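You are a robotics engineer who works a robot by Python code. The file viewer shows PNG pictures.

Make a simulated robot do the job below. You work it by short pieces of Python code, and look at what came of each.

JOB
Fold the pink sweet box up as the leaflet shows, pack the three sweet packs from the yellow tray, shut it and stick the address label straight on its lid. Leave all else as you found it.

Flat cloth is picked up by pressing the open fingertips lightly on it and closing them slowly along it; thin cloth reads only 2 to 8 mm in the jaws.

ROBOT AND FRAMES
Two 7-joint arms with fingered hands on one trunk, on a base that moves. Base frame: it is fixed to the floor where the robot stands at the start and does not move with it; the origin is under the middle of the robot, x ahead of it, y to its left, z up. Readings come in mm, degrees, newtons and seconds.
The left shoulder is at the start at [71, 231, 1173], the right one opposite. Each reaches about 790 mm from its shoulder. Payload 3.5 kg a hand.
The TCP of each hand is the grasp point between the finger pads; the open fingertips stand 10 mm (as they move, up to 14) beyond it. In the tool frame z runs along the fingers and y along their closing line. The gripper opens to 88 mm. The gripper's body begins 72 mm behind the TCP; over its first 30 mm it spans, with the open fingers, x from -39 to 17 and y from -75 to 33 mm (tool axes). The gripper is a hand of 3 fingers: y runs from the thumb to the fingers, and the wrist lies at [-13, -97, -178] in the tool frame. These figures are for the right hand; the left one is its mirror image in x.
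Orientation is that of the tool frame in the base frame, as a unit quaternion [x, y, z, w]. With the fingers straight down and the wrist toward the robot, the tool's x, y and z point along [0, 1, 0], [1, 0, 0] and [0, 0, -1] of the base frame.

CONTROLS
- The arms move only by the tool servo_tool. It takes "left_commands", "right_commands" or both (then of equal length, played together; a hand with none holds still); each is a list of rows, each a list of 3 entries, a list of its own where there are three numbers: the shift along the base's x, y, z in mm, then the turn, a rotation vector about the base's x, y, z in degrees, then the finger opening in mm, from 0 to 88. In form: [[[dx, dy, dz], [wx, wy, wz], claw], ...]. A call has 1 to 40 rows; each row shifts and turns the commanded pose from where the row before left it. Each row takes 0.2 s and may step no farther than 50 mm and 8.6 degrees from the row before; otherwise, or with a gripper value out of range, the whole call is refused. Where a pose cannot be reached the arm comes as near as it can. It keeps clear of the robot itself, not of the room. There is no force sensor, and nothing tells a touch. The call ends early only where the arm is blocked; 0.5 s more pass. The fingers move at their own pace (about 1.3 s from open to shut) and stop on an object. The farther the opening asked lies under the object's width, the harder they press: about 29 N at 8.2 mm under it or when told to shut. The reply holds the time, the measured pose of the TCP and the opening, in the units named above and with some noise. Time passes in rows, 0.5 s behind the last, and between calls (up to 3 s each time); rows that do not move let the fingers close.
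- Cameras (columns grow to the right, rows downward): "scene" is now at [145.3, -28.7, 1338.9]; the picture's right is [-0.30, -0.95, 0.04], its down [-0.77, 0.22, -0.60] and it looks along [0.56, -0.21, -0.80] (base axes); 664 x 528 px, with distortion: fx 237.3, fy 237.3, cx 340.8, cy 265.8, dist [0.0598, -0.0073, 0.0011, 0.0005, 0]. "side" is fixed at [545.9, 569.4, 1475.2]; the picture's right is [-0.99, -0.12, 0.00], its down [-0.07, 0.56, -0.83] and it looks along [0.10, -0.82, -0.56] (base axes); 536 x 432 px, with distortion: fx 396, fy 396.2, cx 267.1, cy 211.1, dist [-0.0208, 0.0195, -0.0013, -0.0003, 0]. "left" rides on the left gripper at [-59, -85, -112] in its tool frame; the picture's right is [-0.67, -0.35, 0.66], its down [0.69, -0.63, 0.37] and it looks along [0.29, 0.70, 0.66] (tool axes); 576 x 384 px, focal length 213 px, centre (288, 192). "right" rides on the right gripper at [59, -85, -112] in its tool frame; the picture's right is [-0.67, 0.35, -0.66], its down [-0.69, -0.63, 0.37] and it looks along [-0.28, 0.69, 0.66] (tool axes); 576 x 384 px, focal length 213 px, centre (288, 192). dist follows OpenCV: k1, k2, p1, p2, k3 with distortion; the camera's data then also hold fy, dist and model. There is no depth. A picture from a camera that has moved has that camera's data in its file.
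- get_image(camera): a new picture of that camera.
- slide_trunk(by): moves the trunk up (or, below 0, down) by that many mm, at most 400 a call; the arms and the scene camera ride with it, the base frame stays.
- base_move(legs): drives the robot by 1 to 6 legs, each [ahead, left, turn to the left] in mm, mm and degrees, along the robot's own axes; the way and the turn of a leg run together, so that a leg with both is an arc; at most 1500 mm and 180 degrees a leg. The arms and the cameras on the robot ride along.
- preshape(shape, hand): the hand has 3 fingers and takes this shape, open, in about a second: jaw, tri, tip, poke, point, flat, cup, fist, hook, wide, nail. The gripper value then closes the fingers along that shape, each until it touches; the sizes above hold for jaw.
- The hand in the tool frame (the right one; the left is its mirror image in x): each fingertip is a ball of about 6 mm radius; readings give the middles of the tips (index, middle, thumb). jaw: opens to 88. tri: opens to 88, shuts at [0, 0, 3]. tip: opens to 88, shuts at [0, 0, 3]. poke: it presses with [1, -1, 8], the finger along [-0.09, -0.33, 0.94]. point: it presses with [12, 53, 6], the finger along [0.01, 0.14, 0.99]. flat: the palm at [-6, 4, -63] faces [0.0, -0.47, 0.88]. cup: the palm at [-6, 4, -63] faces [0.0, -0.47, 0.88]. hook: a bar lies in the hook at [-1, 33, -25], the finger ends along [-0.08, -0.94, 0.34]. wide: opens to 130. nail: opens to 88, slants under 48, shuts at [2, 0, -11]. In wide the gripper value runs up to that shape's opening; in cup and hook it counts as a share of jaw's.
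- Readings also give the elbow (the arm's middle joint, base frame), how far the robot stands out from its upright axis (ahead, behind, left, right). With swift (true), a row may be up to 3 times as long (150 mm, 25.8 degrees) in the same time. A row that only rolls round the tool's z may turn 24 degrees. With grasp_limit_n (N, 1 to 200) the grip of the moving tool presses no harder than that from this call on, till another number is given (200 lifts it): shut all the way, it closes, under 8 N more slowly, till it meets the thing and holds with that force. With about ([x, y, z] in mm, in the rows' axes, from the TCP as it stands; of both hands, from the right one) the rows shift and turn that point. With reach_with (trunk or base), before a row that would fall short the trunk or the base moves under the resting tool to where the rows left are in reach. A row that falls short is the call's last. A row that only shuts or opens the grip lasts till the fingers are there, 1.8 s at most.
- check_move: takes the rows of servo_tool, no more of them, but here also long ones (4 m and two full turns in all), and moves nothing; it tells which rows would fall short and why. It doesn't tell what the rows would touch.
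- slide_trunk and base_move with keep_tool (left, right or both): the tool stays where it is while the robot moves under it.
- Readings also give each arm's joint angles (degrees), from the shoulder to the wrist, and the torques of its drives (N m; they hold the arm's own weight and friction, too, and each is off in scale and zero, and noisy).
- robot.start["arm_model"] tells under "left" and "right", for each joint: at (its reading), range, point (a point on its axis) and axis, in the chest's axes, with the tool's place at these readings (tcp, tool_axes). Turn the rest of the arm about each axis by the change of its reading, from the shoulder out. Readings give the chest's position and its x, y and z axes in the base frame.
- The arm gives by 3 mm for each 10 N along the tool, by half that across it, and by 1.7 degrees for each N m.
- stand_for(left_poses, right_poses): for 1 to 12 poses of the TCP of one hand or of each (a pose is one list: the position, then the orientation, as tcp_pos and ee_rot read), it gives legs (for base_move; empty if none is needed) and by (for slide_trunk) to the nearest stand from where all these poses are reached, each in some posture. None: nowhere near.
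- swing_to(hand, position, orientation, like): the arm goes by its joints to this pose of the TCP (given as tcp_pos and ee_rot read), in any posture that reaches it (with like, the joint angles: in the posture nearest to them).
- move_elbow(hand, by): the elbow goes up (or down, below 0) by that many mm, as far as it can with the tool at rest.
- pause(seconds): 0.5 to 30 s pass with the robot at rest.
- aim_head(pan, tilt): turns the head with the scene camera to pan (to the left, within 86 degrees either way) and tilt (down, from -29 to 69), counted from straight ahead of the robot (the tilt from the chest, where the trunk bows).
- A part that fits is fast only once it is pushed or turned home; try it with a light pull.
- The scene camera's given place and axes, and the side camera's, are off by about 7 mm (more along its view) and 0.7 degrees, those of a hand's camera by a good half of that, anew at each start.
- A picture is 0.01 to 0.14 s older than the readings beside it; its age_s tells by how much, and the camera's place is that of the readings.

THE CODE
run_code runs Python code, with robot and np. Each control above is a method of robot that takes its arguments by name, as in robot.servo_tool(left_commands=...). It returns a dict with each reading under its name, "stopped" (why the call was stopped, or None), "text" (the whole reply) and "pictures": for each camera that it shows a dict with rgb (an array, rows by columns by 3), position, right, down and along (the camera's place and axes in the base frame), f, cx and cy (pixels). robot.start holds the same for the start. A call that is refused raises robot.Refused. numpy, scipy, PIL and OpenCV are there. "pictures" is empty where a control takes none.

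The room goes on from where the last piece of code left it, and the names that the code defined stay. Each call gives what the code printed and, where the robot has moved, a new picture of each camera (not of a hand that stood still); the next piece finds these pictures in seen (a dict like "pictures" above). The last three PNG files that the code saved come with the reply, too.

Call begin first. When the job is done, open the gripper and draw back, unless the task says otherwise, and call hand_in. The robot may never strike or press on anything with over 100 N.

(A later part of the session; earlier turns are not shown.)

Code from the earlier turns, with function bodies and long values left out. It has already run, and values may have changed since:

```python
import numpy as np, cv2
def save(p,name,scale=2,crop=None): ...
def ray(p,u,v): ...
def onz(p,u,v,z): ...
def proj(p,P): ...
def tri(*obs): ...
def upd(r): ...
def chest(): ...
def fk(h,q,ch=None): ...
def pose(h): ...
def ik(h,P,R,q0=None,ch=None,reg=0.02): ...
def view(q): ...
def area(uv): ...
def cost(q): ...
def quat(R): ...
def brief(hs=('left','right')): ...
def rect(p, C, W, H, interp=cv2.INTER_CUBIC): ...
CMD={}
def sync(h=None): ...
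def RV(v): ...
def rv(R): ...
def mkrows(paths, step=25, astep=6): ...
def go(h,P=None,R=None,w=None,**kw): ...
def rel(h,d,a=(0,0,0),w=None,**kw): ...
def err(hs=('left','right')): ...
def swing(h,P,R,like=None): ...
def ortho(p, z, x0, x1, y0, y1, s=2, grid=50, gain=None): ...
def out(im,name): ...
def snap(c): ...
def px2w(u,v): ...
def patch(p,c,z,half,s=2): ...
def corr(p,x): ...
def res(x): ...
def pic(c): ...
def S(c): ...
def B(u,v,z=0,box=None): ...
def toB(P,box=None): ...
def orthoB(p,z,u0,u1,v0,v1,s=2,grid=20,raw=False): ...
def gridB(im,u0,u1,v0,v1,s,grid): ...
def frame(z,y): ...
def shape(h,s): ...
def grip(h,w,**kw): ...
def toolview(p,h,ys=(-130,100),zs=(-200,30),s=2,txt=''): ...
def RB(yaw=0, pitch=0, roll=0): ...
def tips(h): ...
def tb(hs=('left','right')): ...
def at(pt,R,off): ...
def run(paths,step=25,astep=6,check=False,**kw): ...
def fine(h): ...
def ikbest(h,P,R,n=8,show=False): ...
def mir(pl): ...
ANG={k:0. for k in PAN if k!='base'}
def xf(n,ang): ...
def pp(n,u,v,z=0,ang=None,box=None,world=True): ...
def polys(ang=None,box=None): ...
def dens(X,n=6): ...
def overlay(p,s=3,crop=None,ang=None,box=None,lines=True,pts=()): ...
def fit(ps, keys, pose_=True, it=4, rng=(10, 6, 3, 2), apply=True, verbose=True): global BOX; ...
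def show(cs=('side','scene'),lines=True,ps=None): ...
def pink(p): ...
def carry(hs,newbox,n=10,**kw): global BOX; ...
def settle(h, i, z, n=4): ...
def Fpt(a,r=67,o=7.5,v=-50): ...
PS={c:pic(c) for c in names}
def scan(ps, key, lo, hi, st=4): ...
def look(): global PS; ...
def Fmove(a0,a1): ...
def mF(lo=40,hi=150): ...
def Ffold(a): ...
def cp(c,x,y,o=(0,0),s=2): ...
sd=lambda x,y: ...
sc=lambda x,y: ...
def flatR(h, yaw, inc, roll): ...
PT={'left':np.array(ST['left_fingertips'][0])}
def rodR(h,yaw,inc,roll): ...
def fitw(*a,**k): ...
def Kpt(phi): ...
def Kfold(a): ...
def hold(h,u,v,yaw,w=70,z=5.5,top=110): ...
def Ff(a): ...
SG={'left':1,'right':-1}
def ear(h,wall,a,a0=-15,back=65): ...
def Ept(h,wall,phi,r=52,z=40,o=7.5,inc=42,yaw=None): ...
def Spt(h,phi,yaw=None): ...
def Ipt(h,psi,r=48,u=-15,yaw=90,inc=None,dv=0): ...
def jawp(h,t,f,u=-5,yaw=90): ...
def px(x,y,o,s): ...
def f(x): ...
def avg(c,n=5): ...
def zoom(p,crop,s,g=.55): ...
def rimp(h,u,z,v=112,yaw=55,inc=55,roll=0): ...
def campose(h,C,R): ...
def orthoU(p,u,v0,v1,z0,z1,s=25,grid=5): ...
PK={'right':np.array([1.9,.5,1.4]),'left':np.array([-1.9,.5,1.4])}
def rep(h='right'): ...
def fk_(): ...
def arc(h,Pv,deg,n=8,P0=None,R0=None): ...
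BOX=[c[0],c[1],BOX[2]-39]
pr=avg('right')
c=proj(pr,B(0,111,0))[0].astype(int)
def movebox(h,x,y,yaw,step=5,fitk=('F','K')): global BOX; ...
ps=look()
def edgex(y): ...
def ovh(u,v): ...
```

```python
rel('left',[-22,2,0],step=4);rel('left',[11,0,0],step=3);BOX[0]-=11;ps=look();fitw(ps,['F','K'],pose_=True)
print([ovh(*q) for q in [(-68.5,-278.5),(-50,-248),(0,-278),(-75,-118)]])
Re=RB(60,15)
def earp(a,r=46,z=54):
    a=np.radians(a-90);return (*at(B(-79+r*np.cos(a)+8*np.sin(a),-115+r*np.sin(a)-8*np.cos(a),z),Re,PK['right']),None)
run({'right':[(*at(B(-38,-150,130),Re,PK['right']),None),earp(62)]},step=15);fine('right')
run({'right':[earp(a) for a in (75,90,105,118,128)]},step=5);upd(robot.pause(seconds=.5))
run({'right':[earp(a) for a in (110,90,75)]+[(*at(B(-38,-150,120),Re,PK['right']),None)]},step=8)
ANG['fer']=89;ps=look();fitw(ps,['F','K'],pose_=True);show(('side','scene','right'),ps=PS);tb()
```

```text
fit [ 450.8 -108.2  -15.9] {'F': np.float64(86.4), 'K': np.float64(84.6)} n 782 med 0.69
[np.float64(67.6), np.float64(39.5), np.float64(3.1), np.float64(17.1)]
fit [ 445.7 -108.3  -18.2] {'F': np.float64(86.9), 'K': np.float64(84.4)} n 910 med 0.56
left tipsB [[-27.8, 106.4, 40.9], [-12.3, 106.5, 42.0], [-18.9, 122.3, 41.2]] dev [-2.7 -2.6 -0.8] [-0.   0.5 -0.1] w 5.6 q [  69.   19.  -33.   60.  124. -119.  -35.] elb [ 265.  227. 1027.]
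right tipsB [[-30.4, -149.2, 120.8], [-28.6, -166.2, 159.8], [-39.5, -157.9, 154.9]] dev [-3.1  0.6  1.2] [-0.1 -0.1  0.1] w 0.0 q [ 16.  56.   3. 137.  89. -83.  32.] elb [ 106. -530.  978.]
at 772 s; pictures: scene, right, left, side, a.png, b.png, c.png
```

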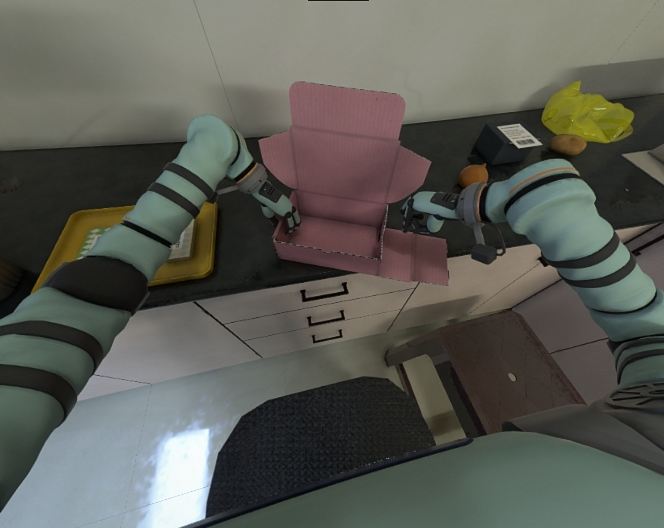

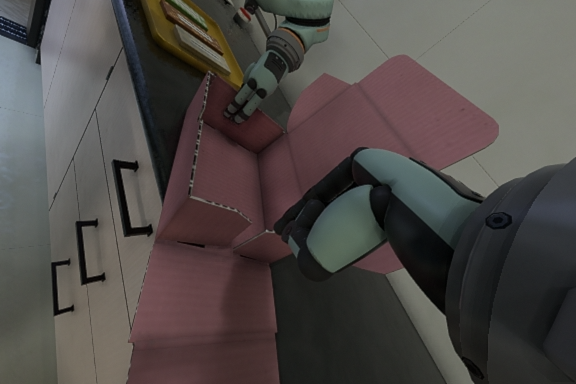

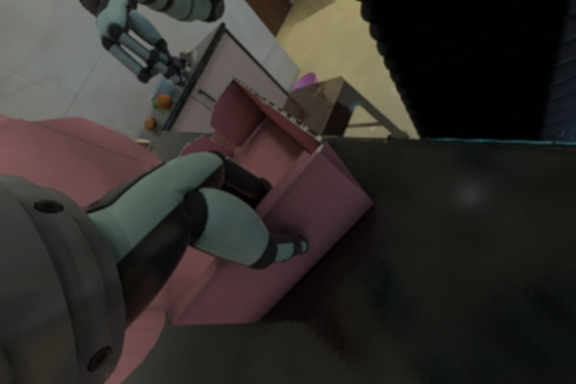

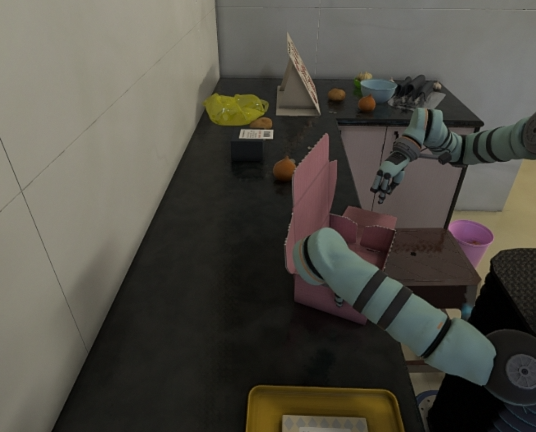

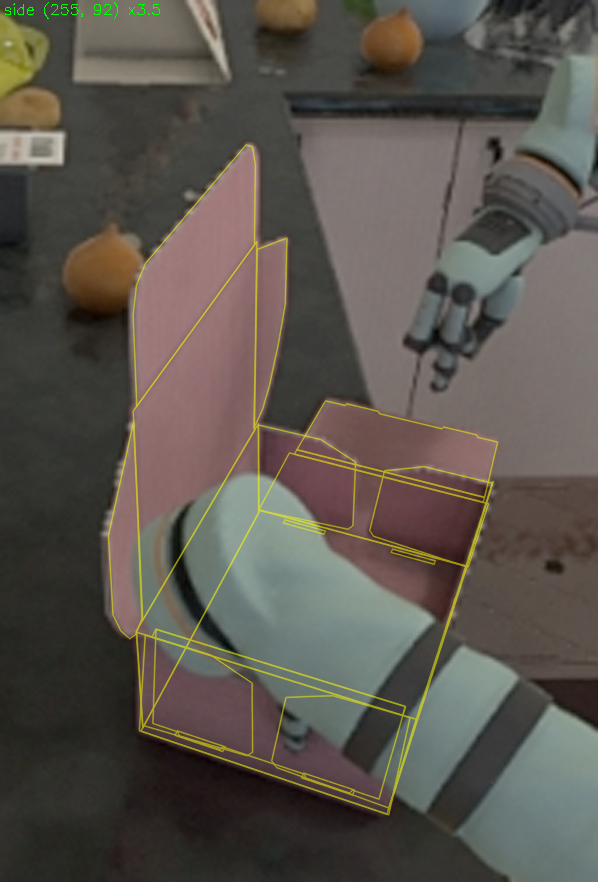

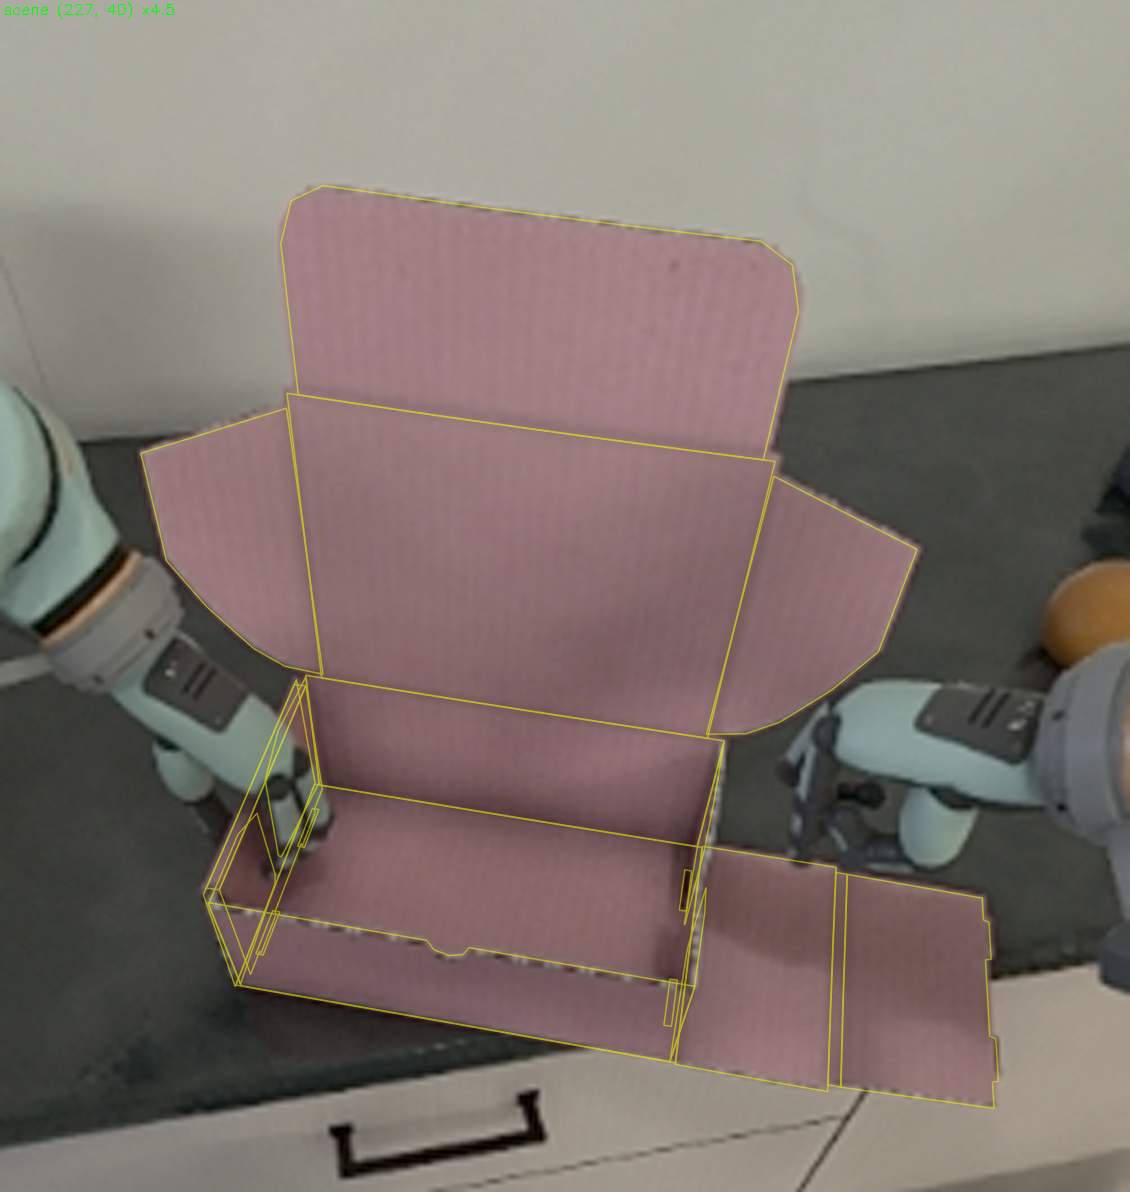

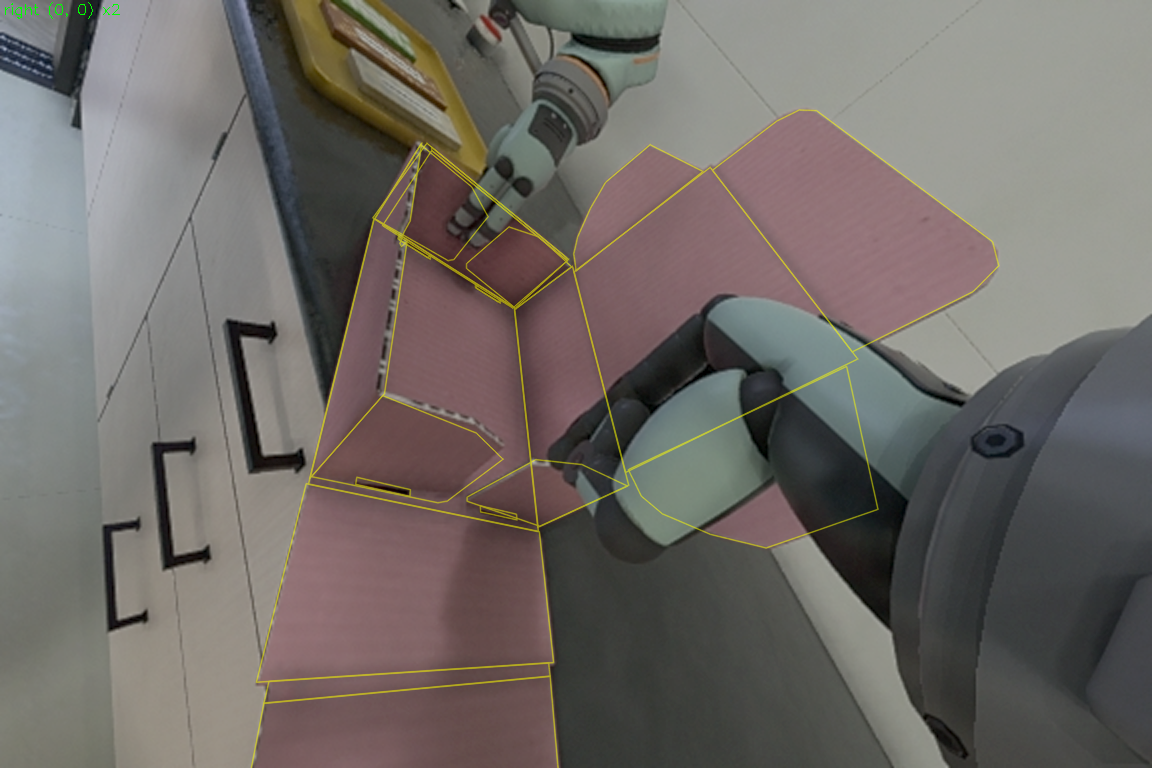

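```python
ANG['fer']=97
grip('left',40);run({'left':[(CMD['left'][0]+[0,0,70],None,40)]},step=15)
run({'left':[(B(-10,70,125),RB(-70,0),60)]},step=15)
ps=look();fitw(ps,['F','K'],pose_=True)
hold('left',5,50,-62,w=60,z=5.5,top=115)
shape('right','point')
P0,R0=Spt('right',-16)
path=[(P0+B(-75,0,150)-B(0,0,0),R0,None),(P0+B(-75,0,0)-B(0,0,0),R0,None),(P0,R0,None)]+[(*Spt('right',p),None) for p in (-8,0,10,20,30,40,50,62,75,90)]
run({'right':path},check=True);tb()
```

```text
fit [ 446.3 -106.7  -18.3] {'F': np.float64(86.2), 'K': np.float64(84.4)} n 882 med 0.5
30 every row is in reach
right fingertips at the last pose, as now bent (base frame): [[387.0, -213.0, 973.0], [382.0, -289.0, 975.0], [372.0, -242.0, 978.0]]
left tipsB [[15.8, 15.4, 9.6], [28.1, 23.5, 7.5], [-13.3, 82.5, 7.0]] dev [-1.5  0.2  5.7] [-0.7 -0.3 -0. ] w 60.8 q [ 62.  16. -37.  74.  93. -89. -11.] elb [239. 217. 986.]
right tipsB [[-14.3, -103.6, 137.1], [-30.6, -172.2, 161.7], [-32.1, -126.3, 151.6]] dev [-2.7 -0.1  1.1] [ 0.  -0.2  0.1] w 80.5 q [ 16.  56.   3. 137.  89. -83.  32.] elb [ 106. -530.  978.]
at 781 s; pictures: scene, right, left, side
```

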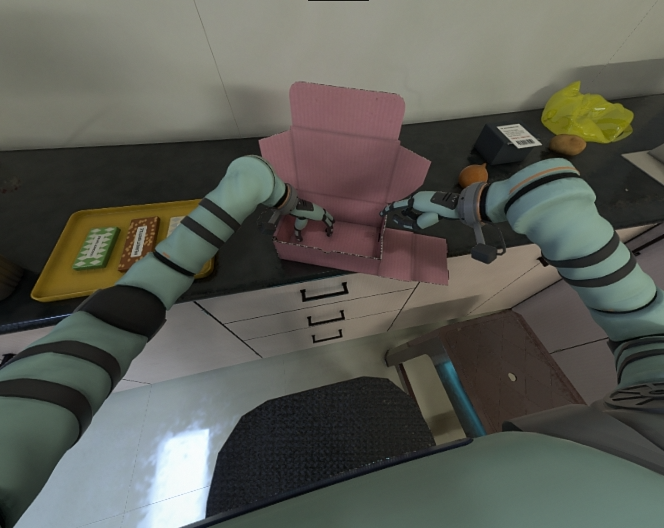

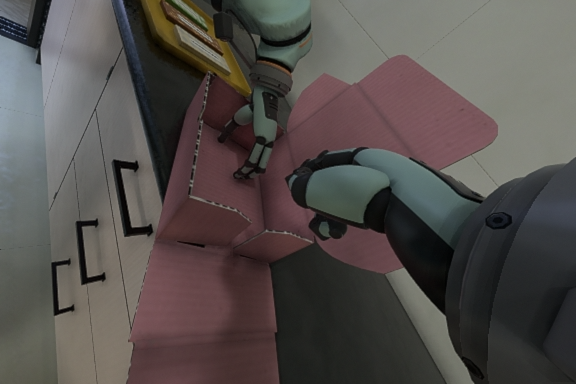

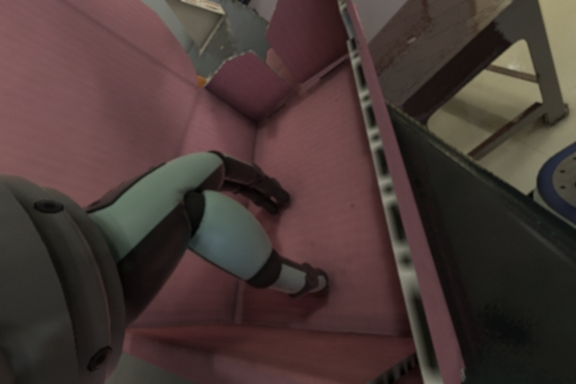

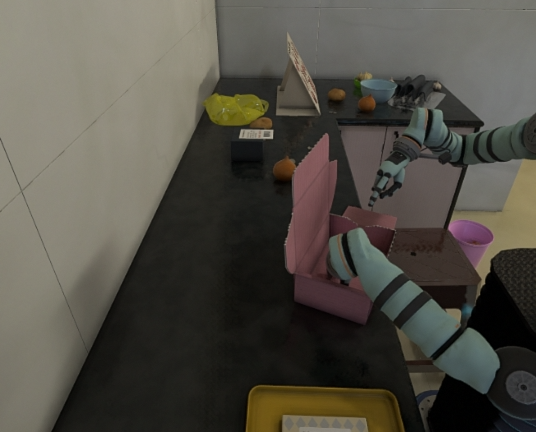

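```python
run({'right':path[:2]},step=25);fine('right');o=CMD['right'][0]-path[1][0]
run({'right':[(path[2][0]+o,None,None)]},step=12)
ps=look();fitw(ps,['F','K'],pose_=True);show(('side','scene','right'),ps=PS);tb()
```

```text
fit [ 450.2 -108.7  -15.2] {'F': np.float64(85.6), 'K': np.float64(84.4)} n 823 med 0.76
left tipsB [[12.2, 16.4, 7.7], [25.0, 22.6, 7.9], [-12.8, 80.5, 8.2]] dev [-1.3  0.   5. ] [-0.1 -0.  -0. ] w 55.0 q [ 62.  15. -36.  73.  93. -90. -11.] elb [242. 213. 984.]
right tipsB [[-69.0, -239.4, -34.8], [-75.5, -316.1, -23.5], [-82.0, -269.4, -25.3]] dev [-0.9  1.3  2.2] [-0.1  0.1  0.1] w 80.5 q [-12.  30.  23. 107. 122. -88. -31.] elb [ -53. -457.  898.]
at 787 s; pictures: scene, right, left, side, a.png, b.png, c.png
```

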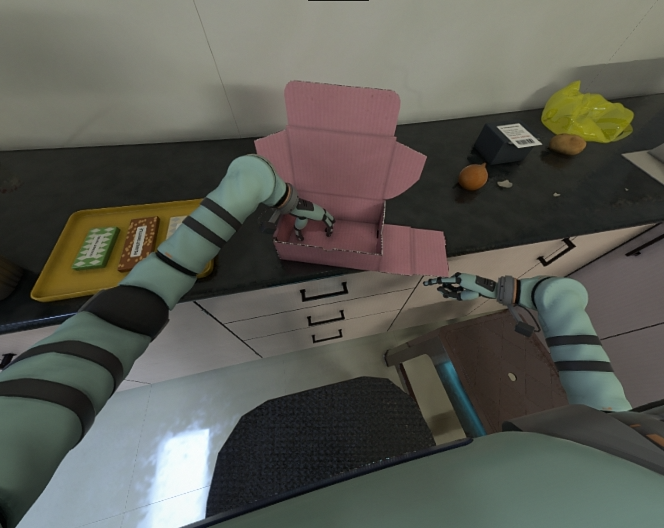

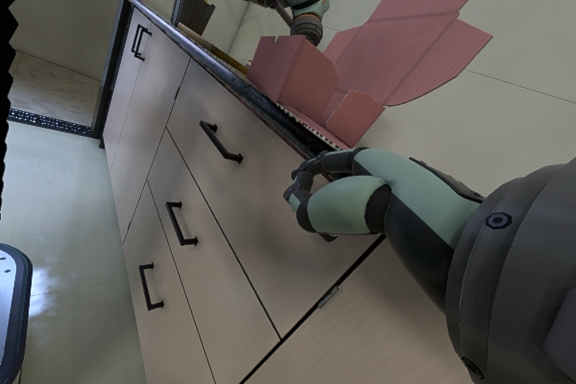

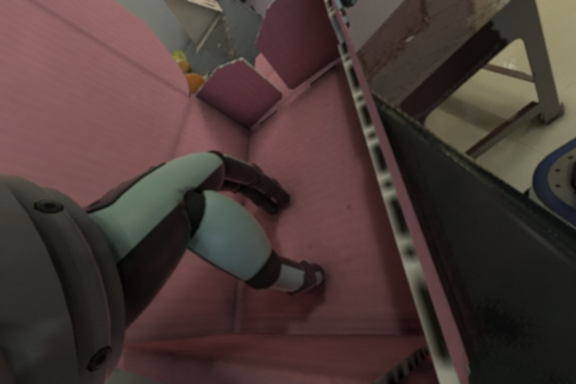

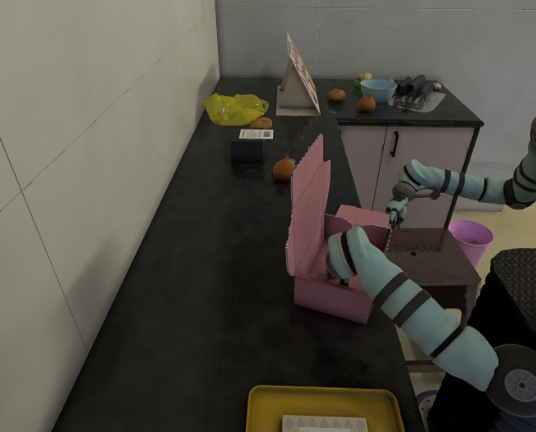

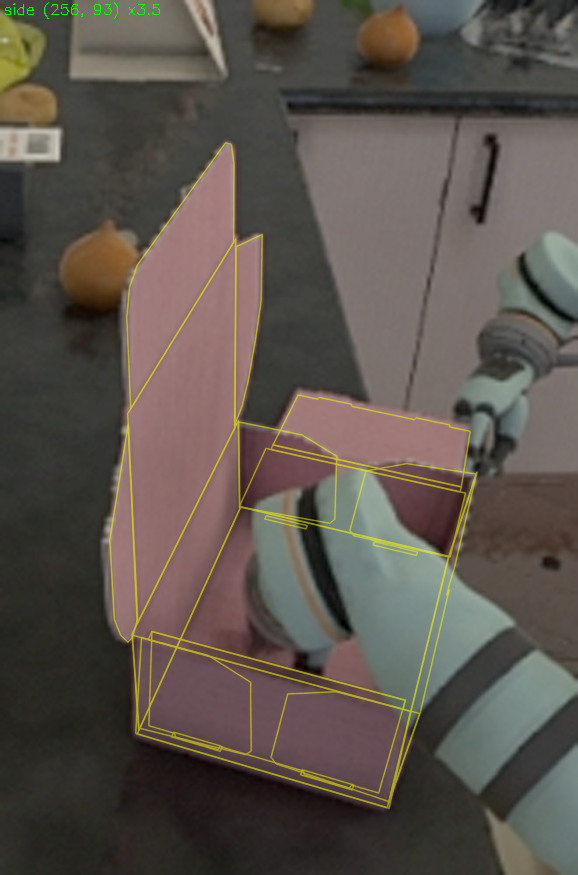

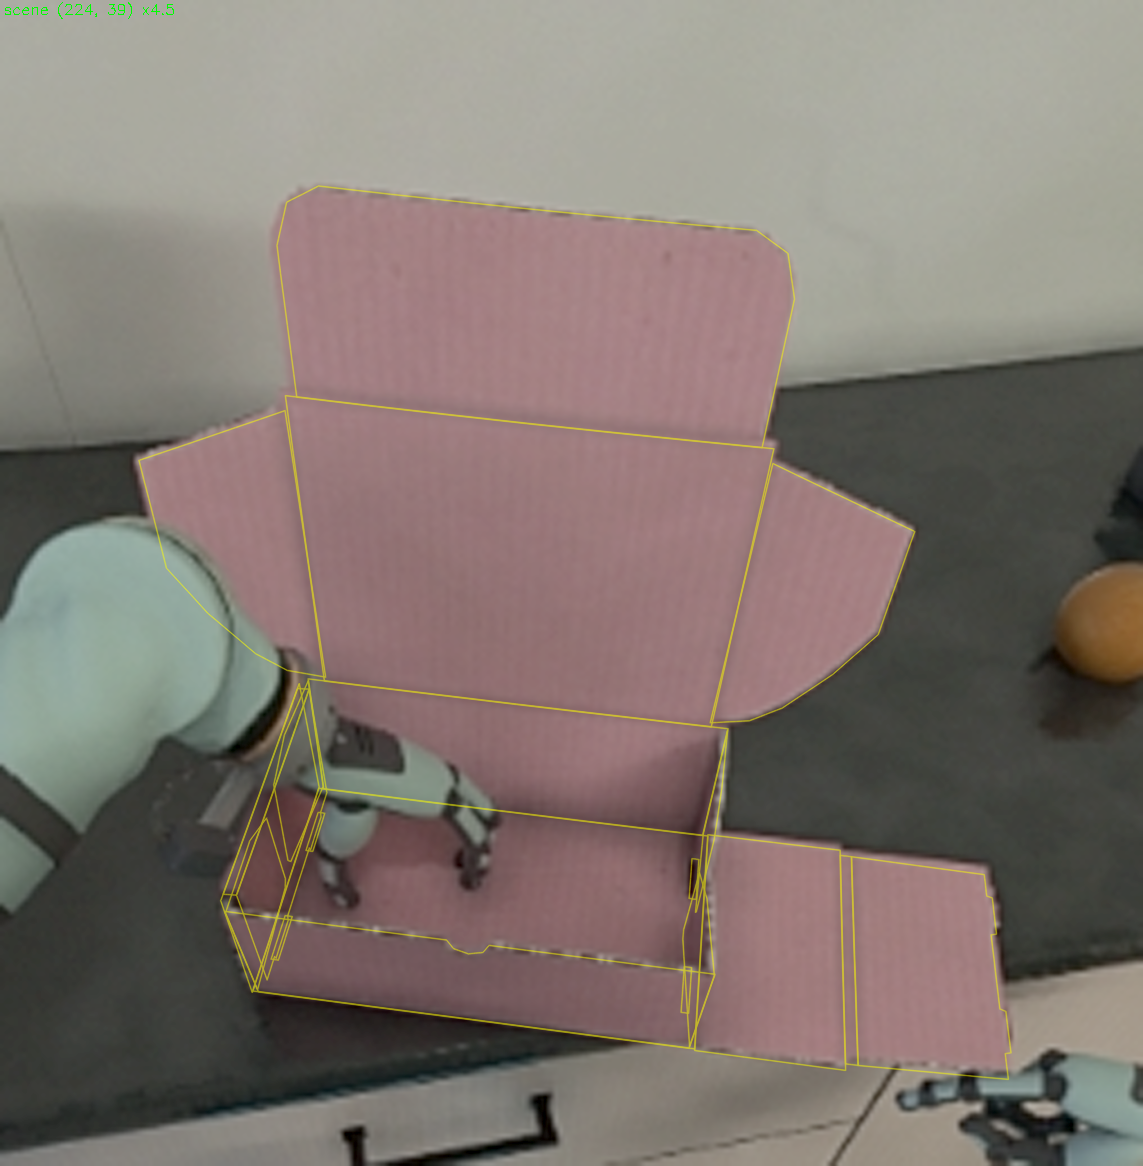

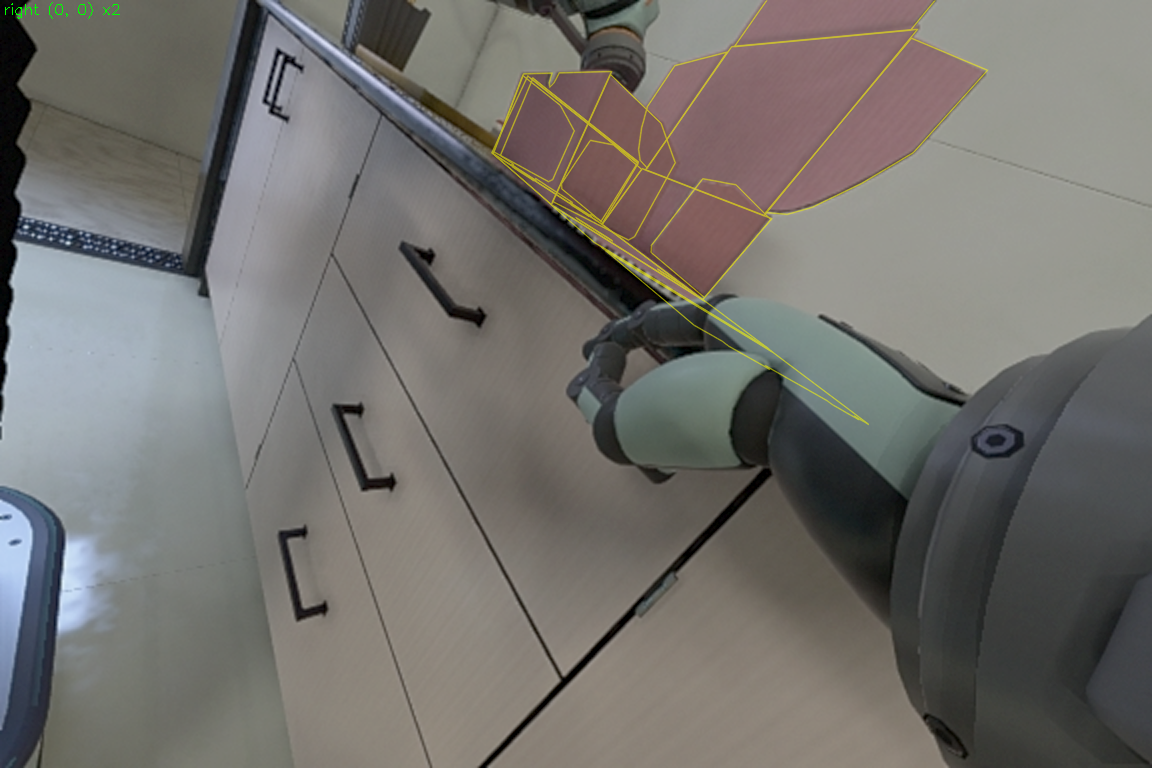

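```python
ANG['fer']=93
du=B(1,0,0)-B(0,0,0)
rel('right',-10*du,step=5);rel('right',[0,0,-18],step=9)
P0,R0=Spt('right',-16);go('right',P0+[0,0,-18]+o-2*du,R0,step=8)
ps=look();fitw(ps,['F','K'],pose_=True);print(ovh(-52,-245))
run({'right':[(*Spt('right',p),None) for p in (-16,-8,0,10,20)]},step=8)
ps=look();ANG['Sr']=22;fitw(ps,['Sr','Ir'],pose_=True);show(('side','scene','right'),ps=PS);tb()
```

```text
fit [ 450.1 -109.3  -15.2] {'F': np.float64(85.5), 'K': np.float64(84.3)} n 817 med 0.68
38.5
fit [ 450.7 -106.7  -15.3] {'Sr': np.float64(22.9), 'Ir': np.float64(10.3)} n 852 med 0.7
left tipsB [[12.0, 14.3, 7.6], [24.9, 20.5, 7.8], [-12.9, 78.3, 8.1]] dev [-1.5 -0.1  4.9] [-0.1 -0.  -0.2] w 54.7 q [ 62.  15. -36.  73.  93. -90. -11.] elb [242. 213. 984.]
right tipsB [[-42.3, -235.8, 42.3], [-46.3, -313.6, 40.8], [-55.3, -267.7, 46.7]] dev [0.4 0.9 2.7] [-0.1  0.2 -0.1] w 0.0 q [ -7.  34.  25. 106. 135. -90. -28.] elb [ -25. -476.  903.]
at 794 s; pictures: scene, right, side, a.png, b.png, c.png
```

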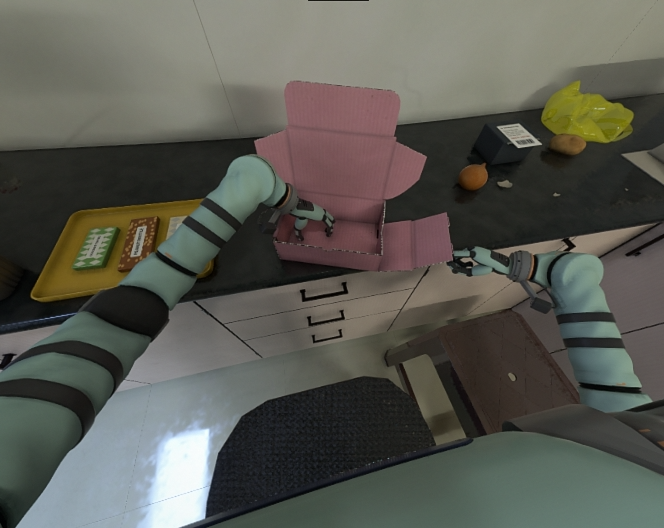

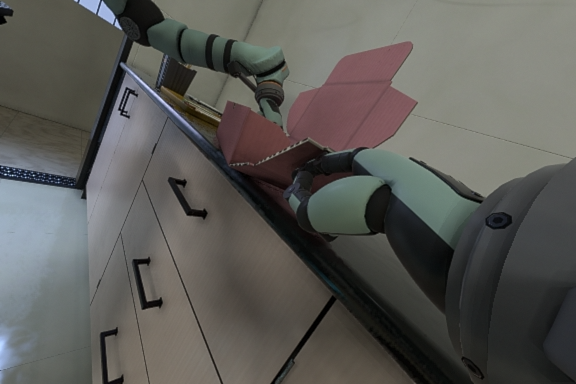

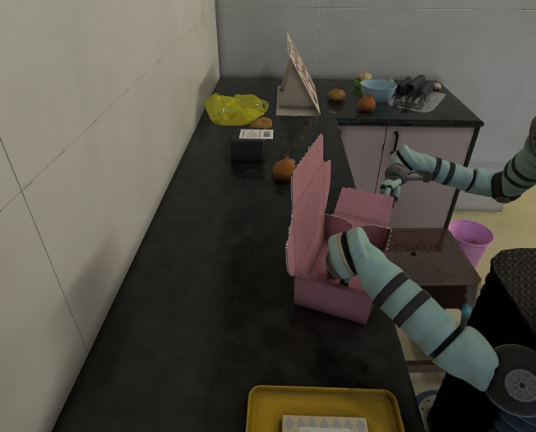

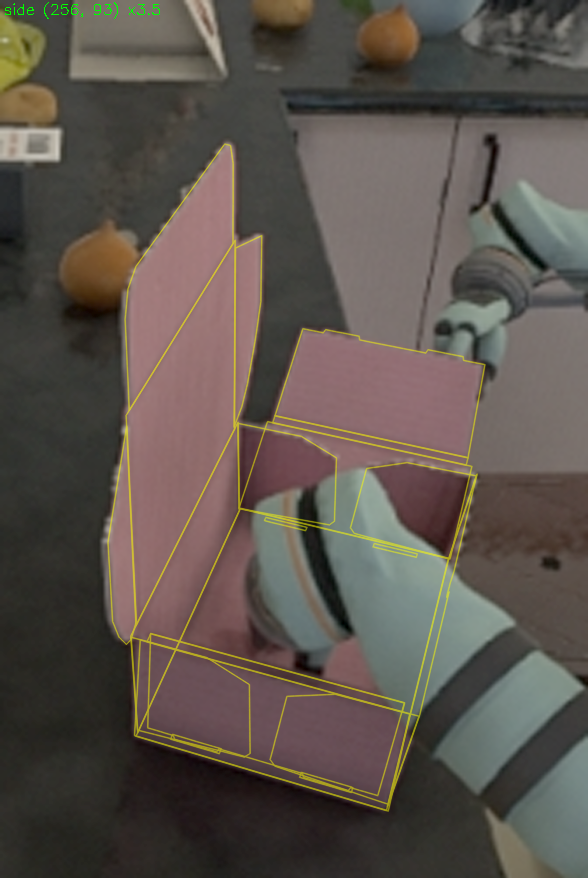

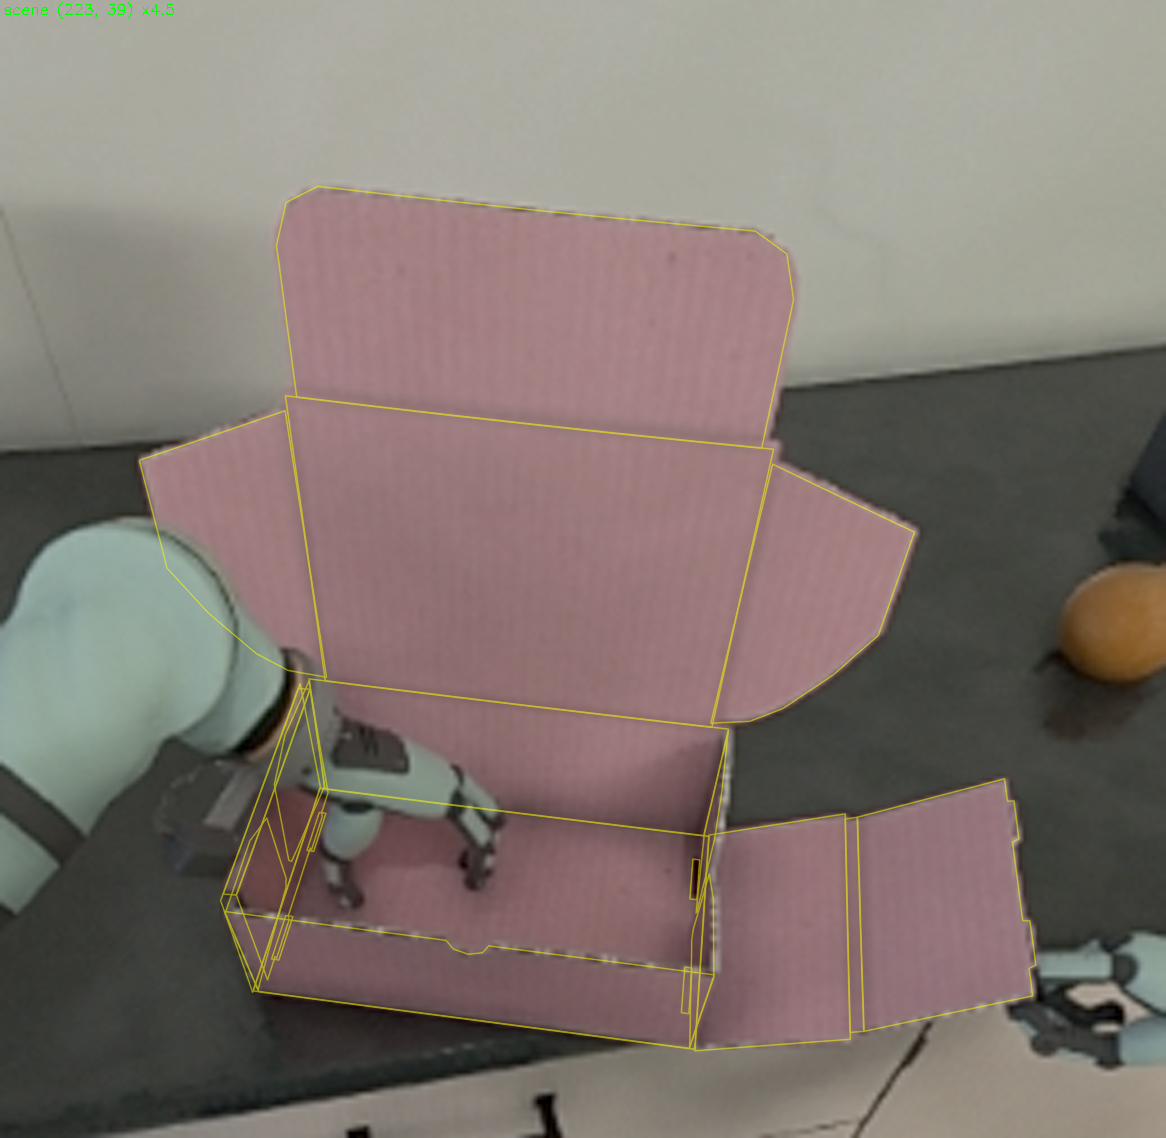

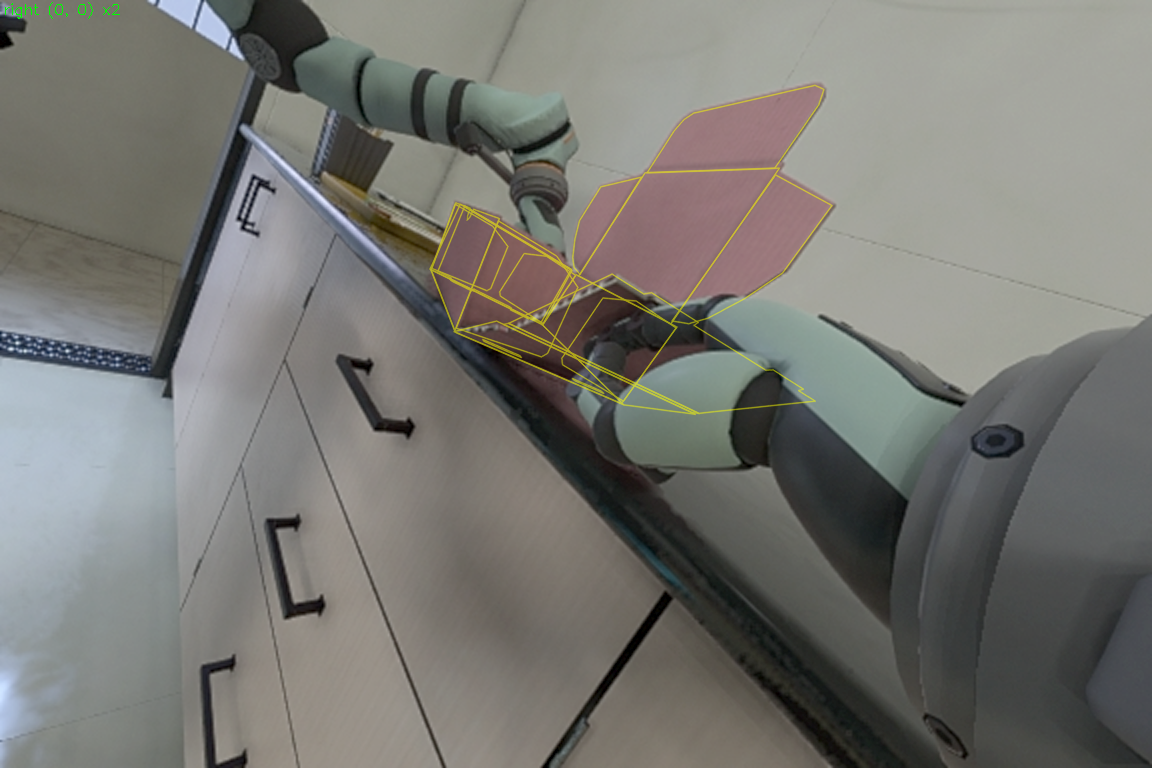

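```python
def Spt2(h,phi):
    s=SG[h];r=np.interp(phi,[20,60,90],[122,108,100]);u=np.interp(phi,[12,50],[-50,-22]);inc=np.interp(phi,[20,90],[25,30])
    a=np.radians(phi);return at(B(u,s*(118+r*np.cos(a)),r*np.sin(a)),rodR(h,-s*np.interp(phi,[20,90],[82,84]),inc,np.interp(phi,[20,90],[20,0])),PT[h])
path=[(*Spt2('right',p),None) for p in (30,40,50,60,70,78,85)]
path2=[(*Ipt('right',p,r=17,yaw=84),None) for p in (20,35,50,65,80,95,110)]
run({'right':path+path2},step=10,check=True)
run({'right':path},step=10)
ps=look();ANG.update(Sr=88,Rr=15,Ir=5);fitw(ps,['Sr','Rr','F','K'],pose_=True);show(('side','scene','right'),ps=PS);tb()
```

```text
29 every row is in reach
right fingertips at the last pose, as now bent (base frame): [[412.0, -194.0, 934.0], [412.0, -246.0, 992.0], [401.0, -213.0, 961.0]]
fit [ 450.5 -106.4  -15.3] {'Sr': np.float64(94.4), 'Rr': np.float64(-7.6), 'F': np.float64(88.2), 'K': np.float64(84.2)} n 794 med 0.76
left tipsB [[12.1, 14.1, 7.7], [25.0, 20.3, 7.9], [-12.8, 78.2, 8.2]] dev [-1.5 -0.   5. ] [-0.1 -0.  -0.2] w 55.1 q [ 62.  15. -36.  73.  93. -90. -11.] elb [241. 209. 983.]
right tipsB [[-20.1, -128.0, 102.9], [-10.2, -205.2, 110.0], [-27.9, -161.5, 107.3]] dev [0.5 0.4 2.6] [ 0.3  0.1 -0.1] w 0.0 q [ 10.  36.  14. 113. 122. -87. -24.] elb [  74. -468.  905.]
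at 797 s; pictures: scene, right, side, a.png, b.png, c.png
```

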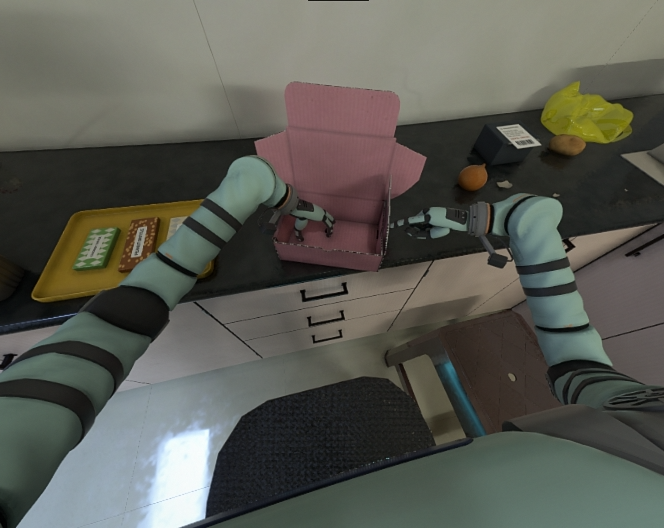

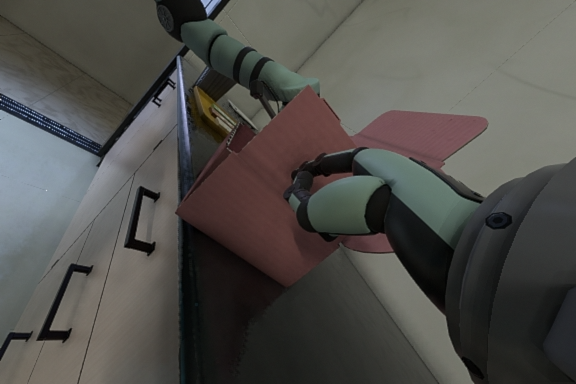

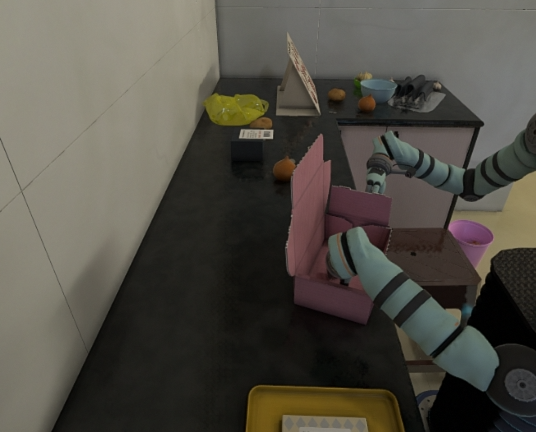

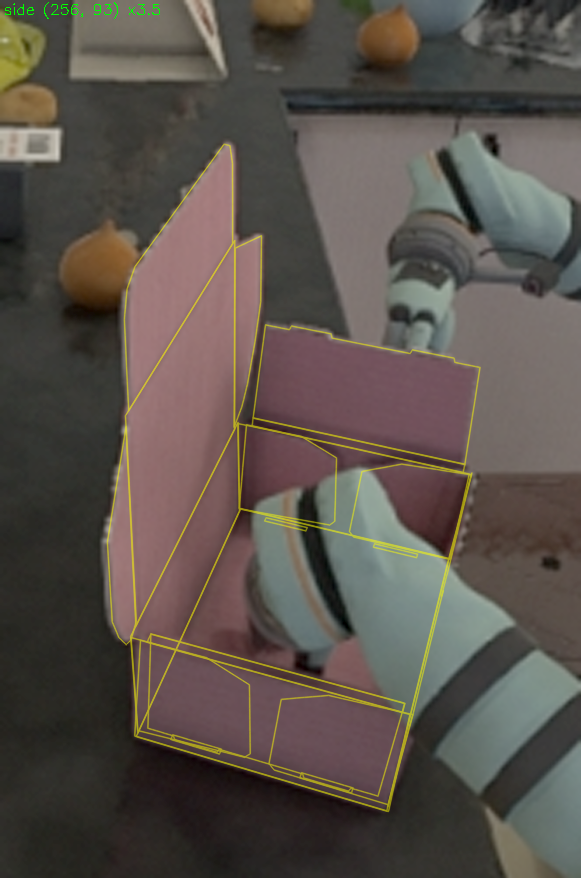

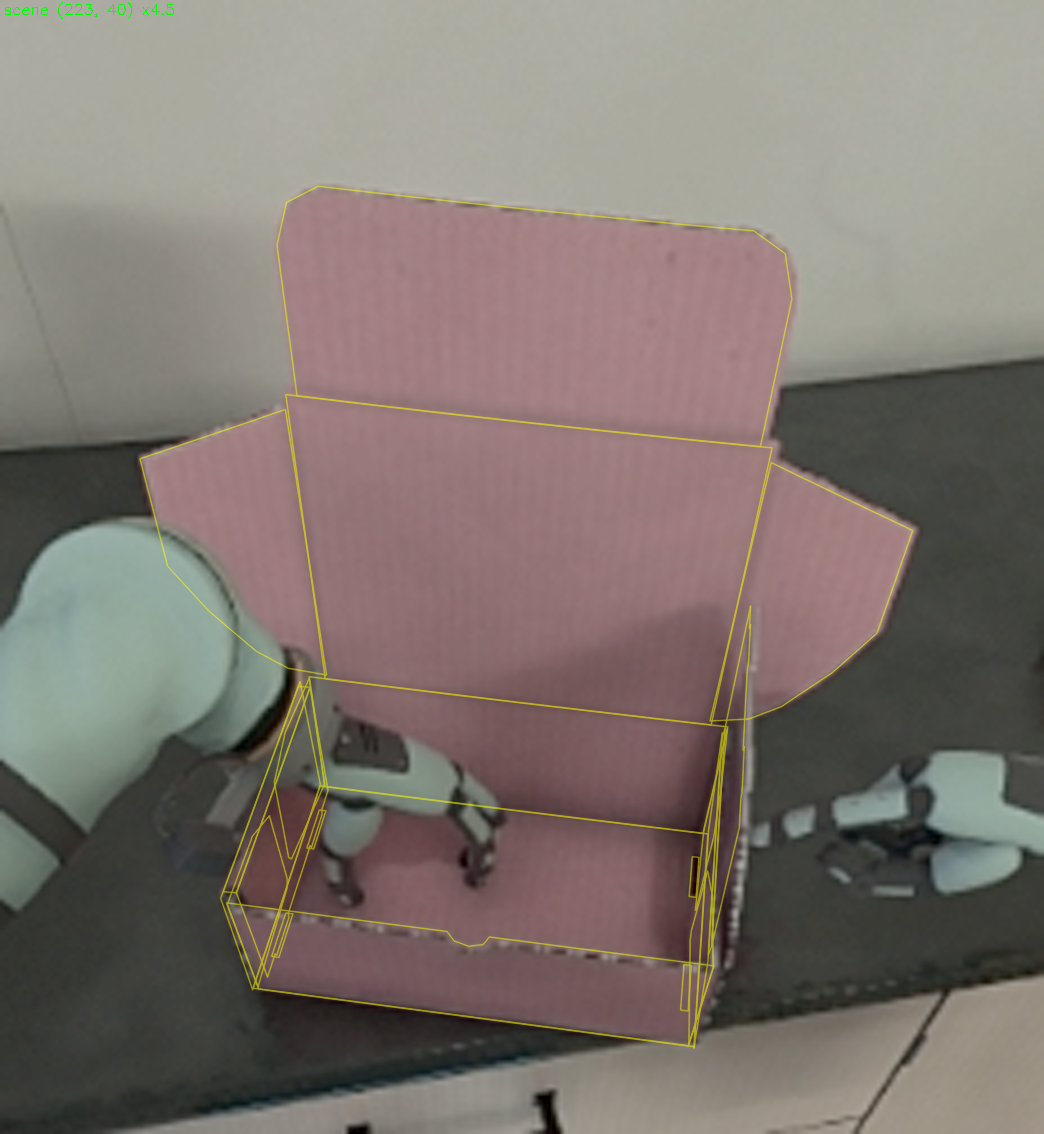

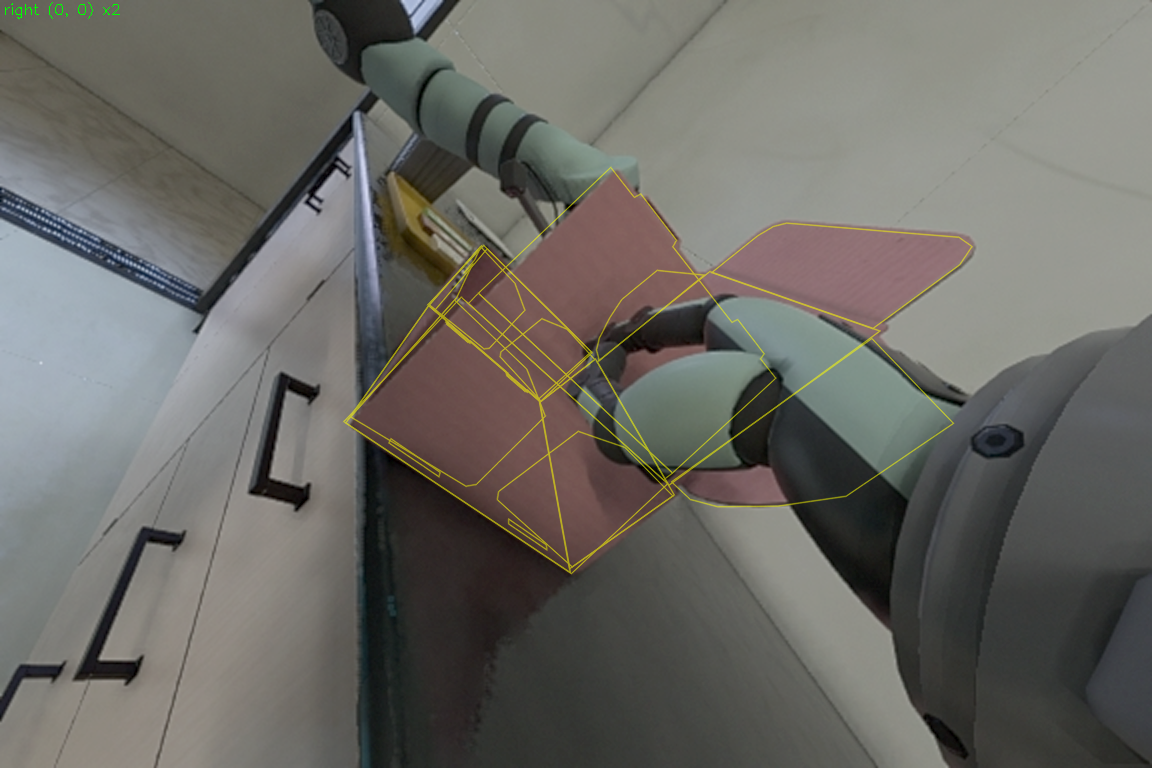

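```python
BOX[1]=-107.6;ANG.update(F=85.5,K=84.3,Sr=90)
path2=[(*Ipt('right',p,r=17,u=-6,yaw=84),None) for p in (8,20,35,50,65,80,95,110)]
run({'right':path2[:6]},step=4,astep=3)
ps=look();ANG.update(Rr=55,Ir=25);show(('side','scene','left'),ps=PS);tb()
```

```text
left tipsB [[11.8, 16.6, 6.3], [24.5, 21.7, 7.8], [-12.3, 81.9, 8.0]] dev [-1.8  0.2  4.9] [-0.2 -0.  -0.2] w 56.2 q [ 62.  15. -36.  73.  93. -90. -11.] elb [238. 217. 985.]
right tipsB [[-4.6, -97.1, 96.2], [7.9, -166.1, 135.1], [-11.0, -128.3, 114.0]] dev [ 0.5 -0.4  3.3] [ 0.7  0.1 -0.2] w 0.0 q [ 28.  53.  -4. 114. 113. -95.   2.] elb [ 158. -508.  981.]
at 801 s; pictures: scene, right, side, a.png, b.png, c.png
```

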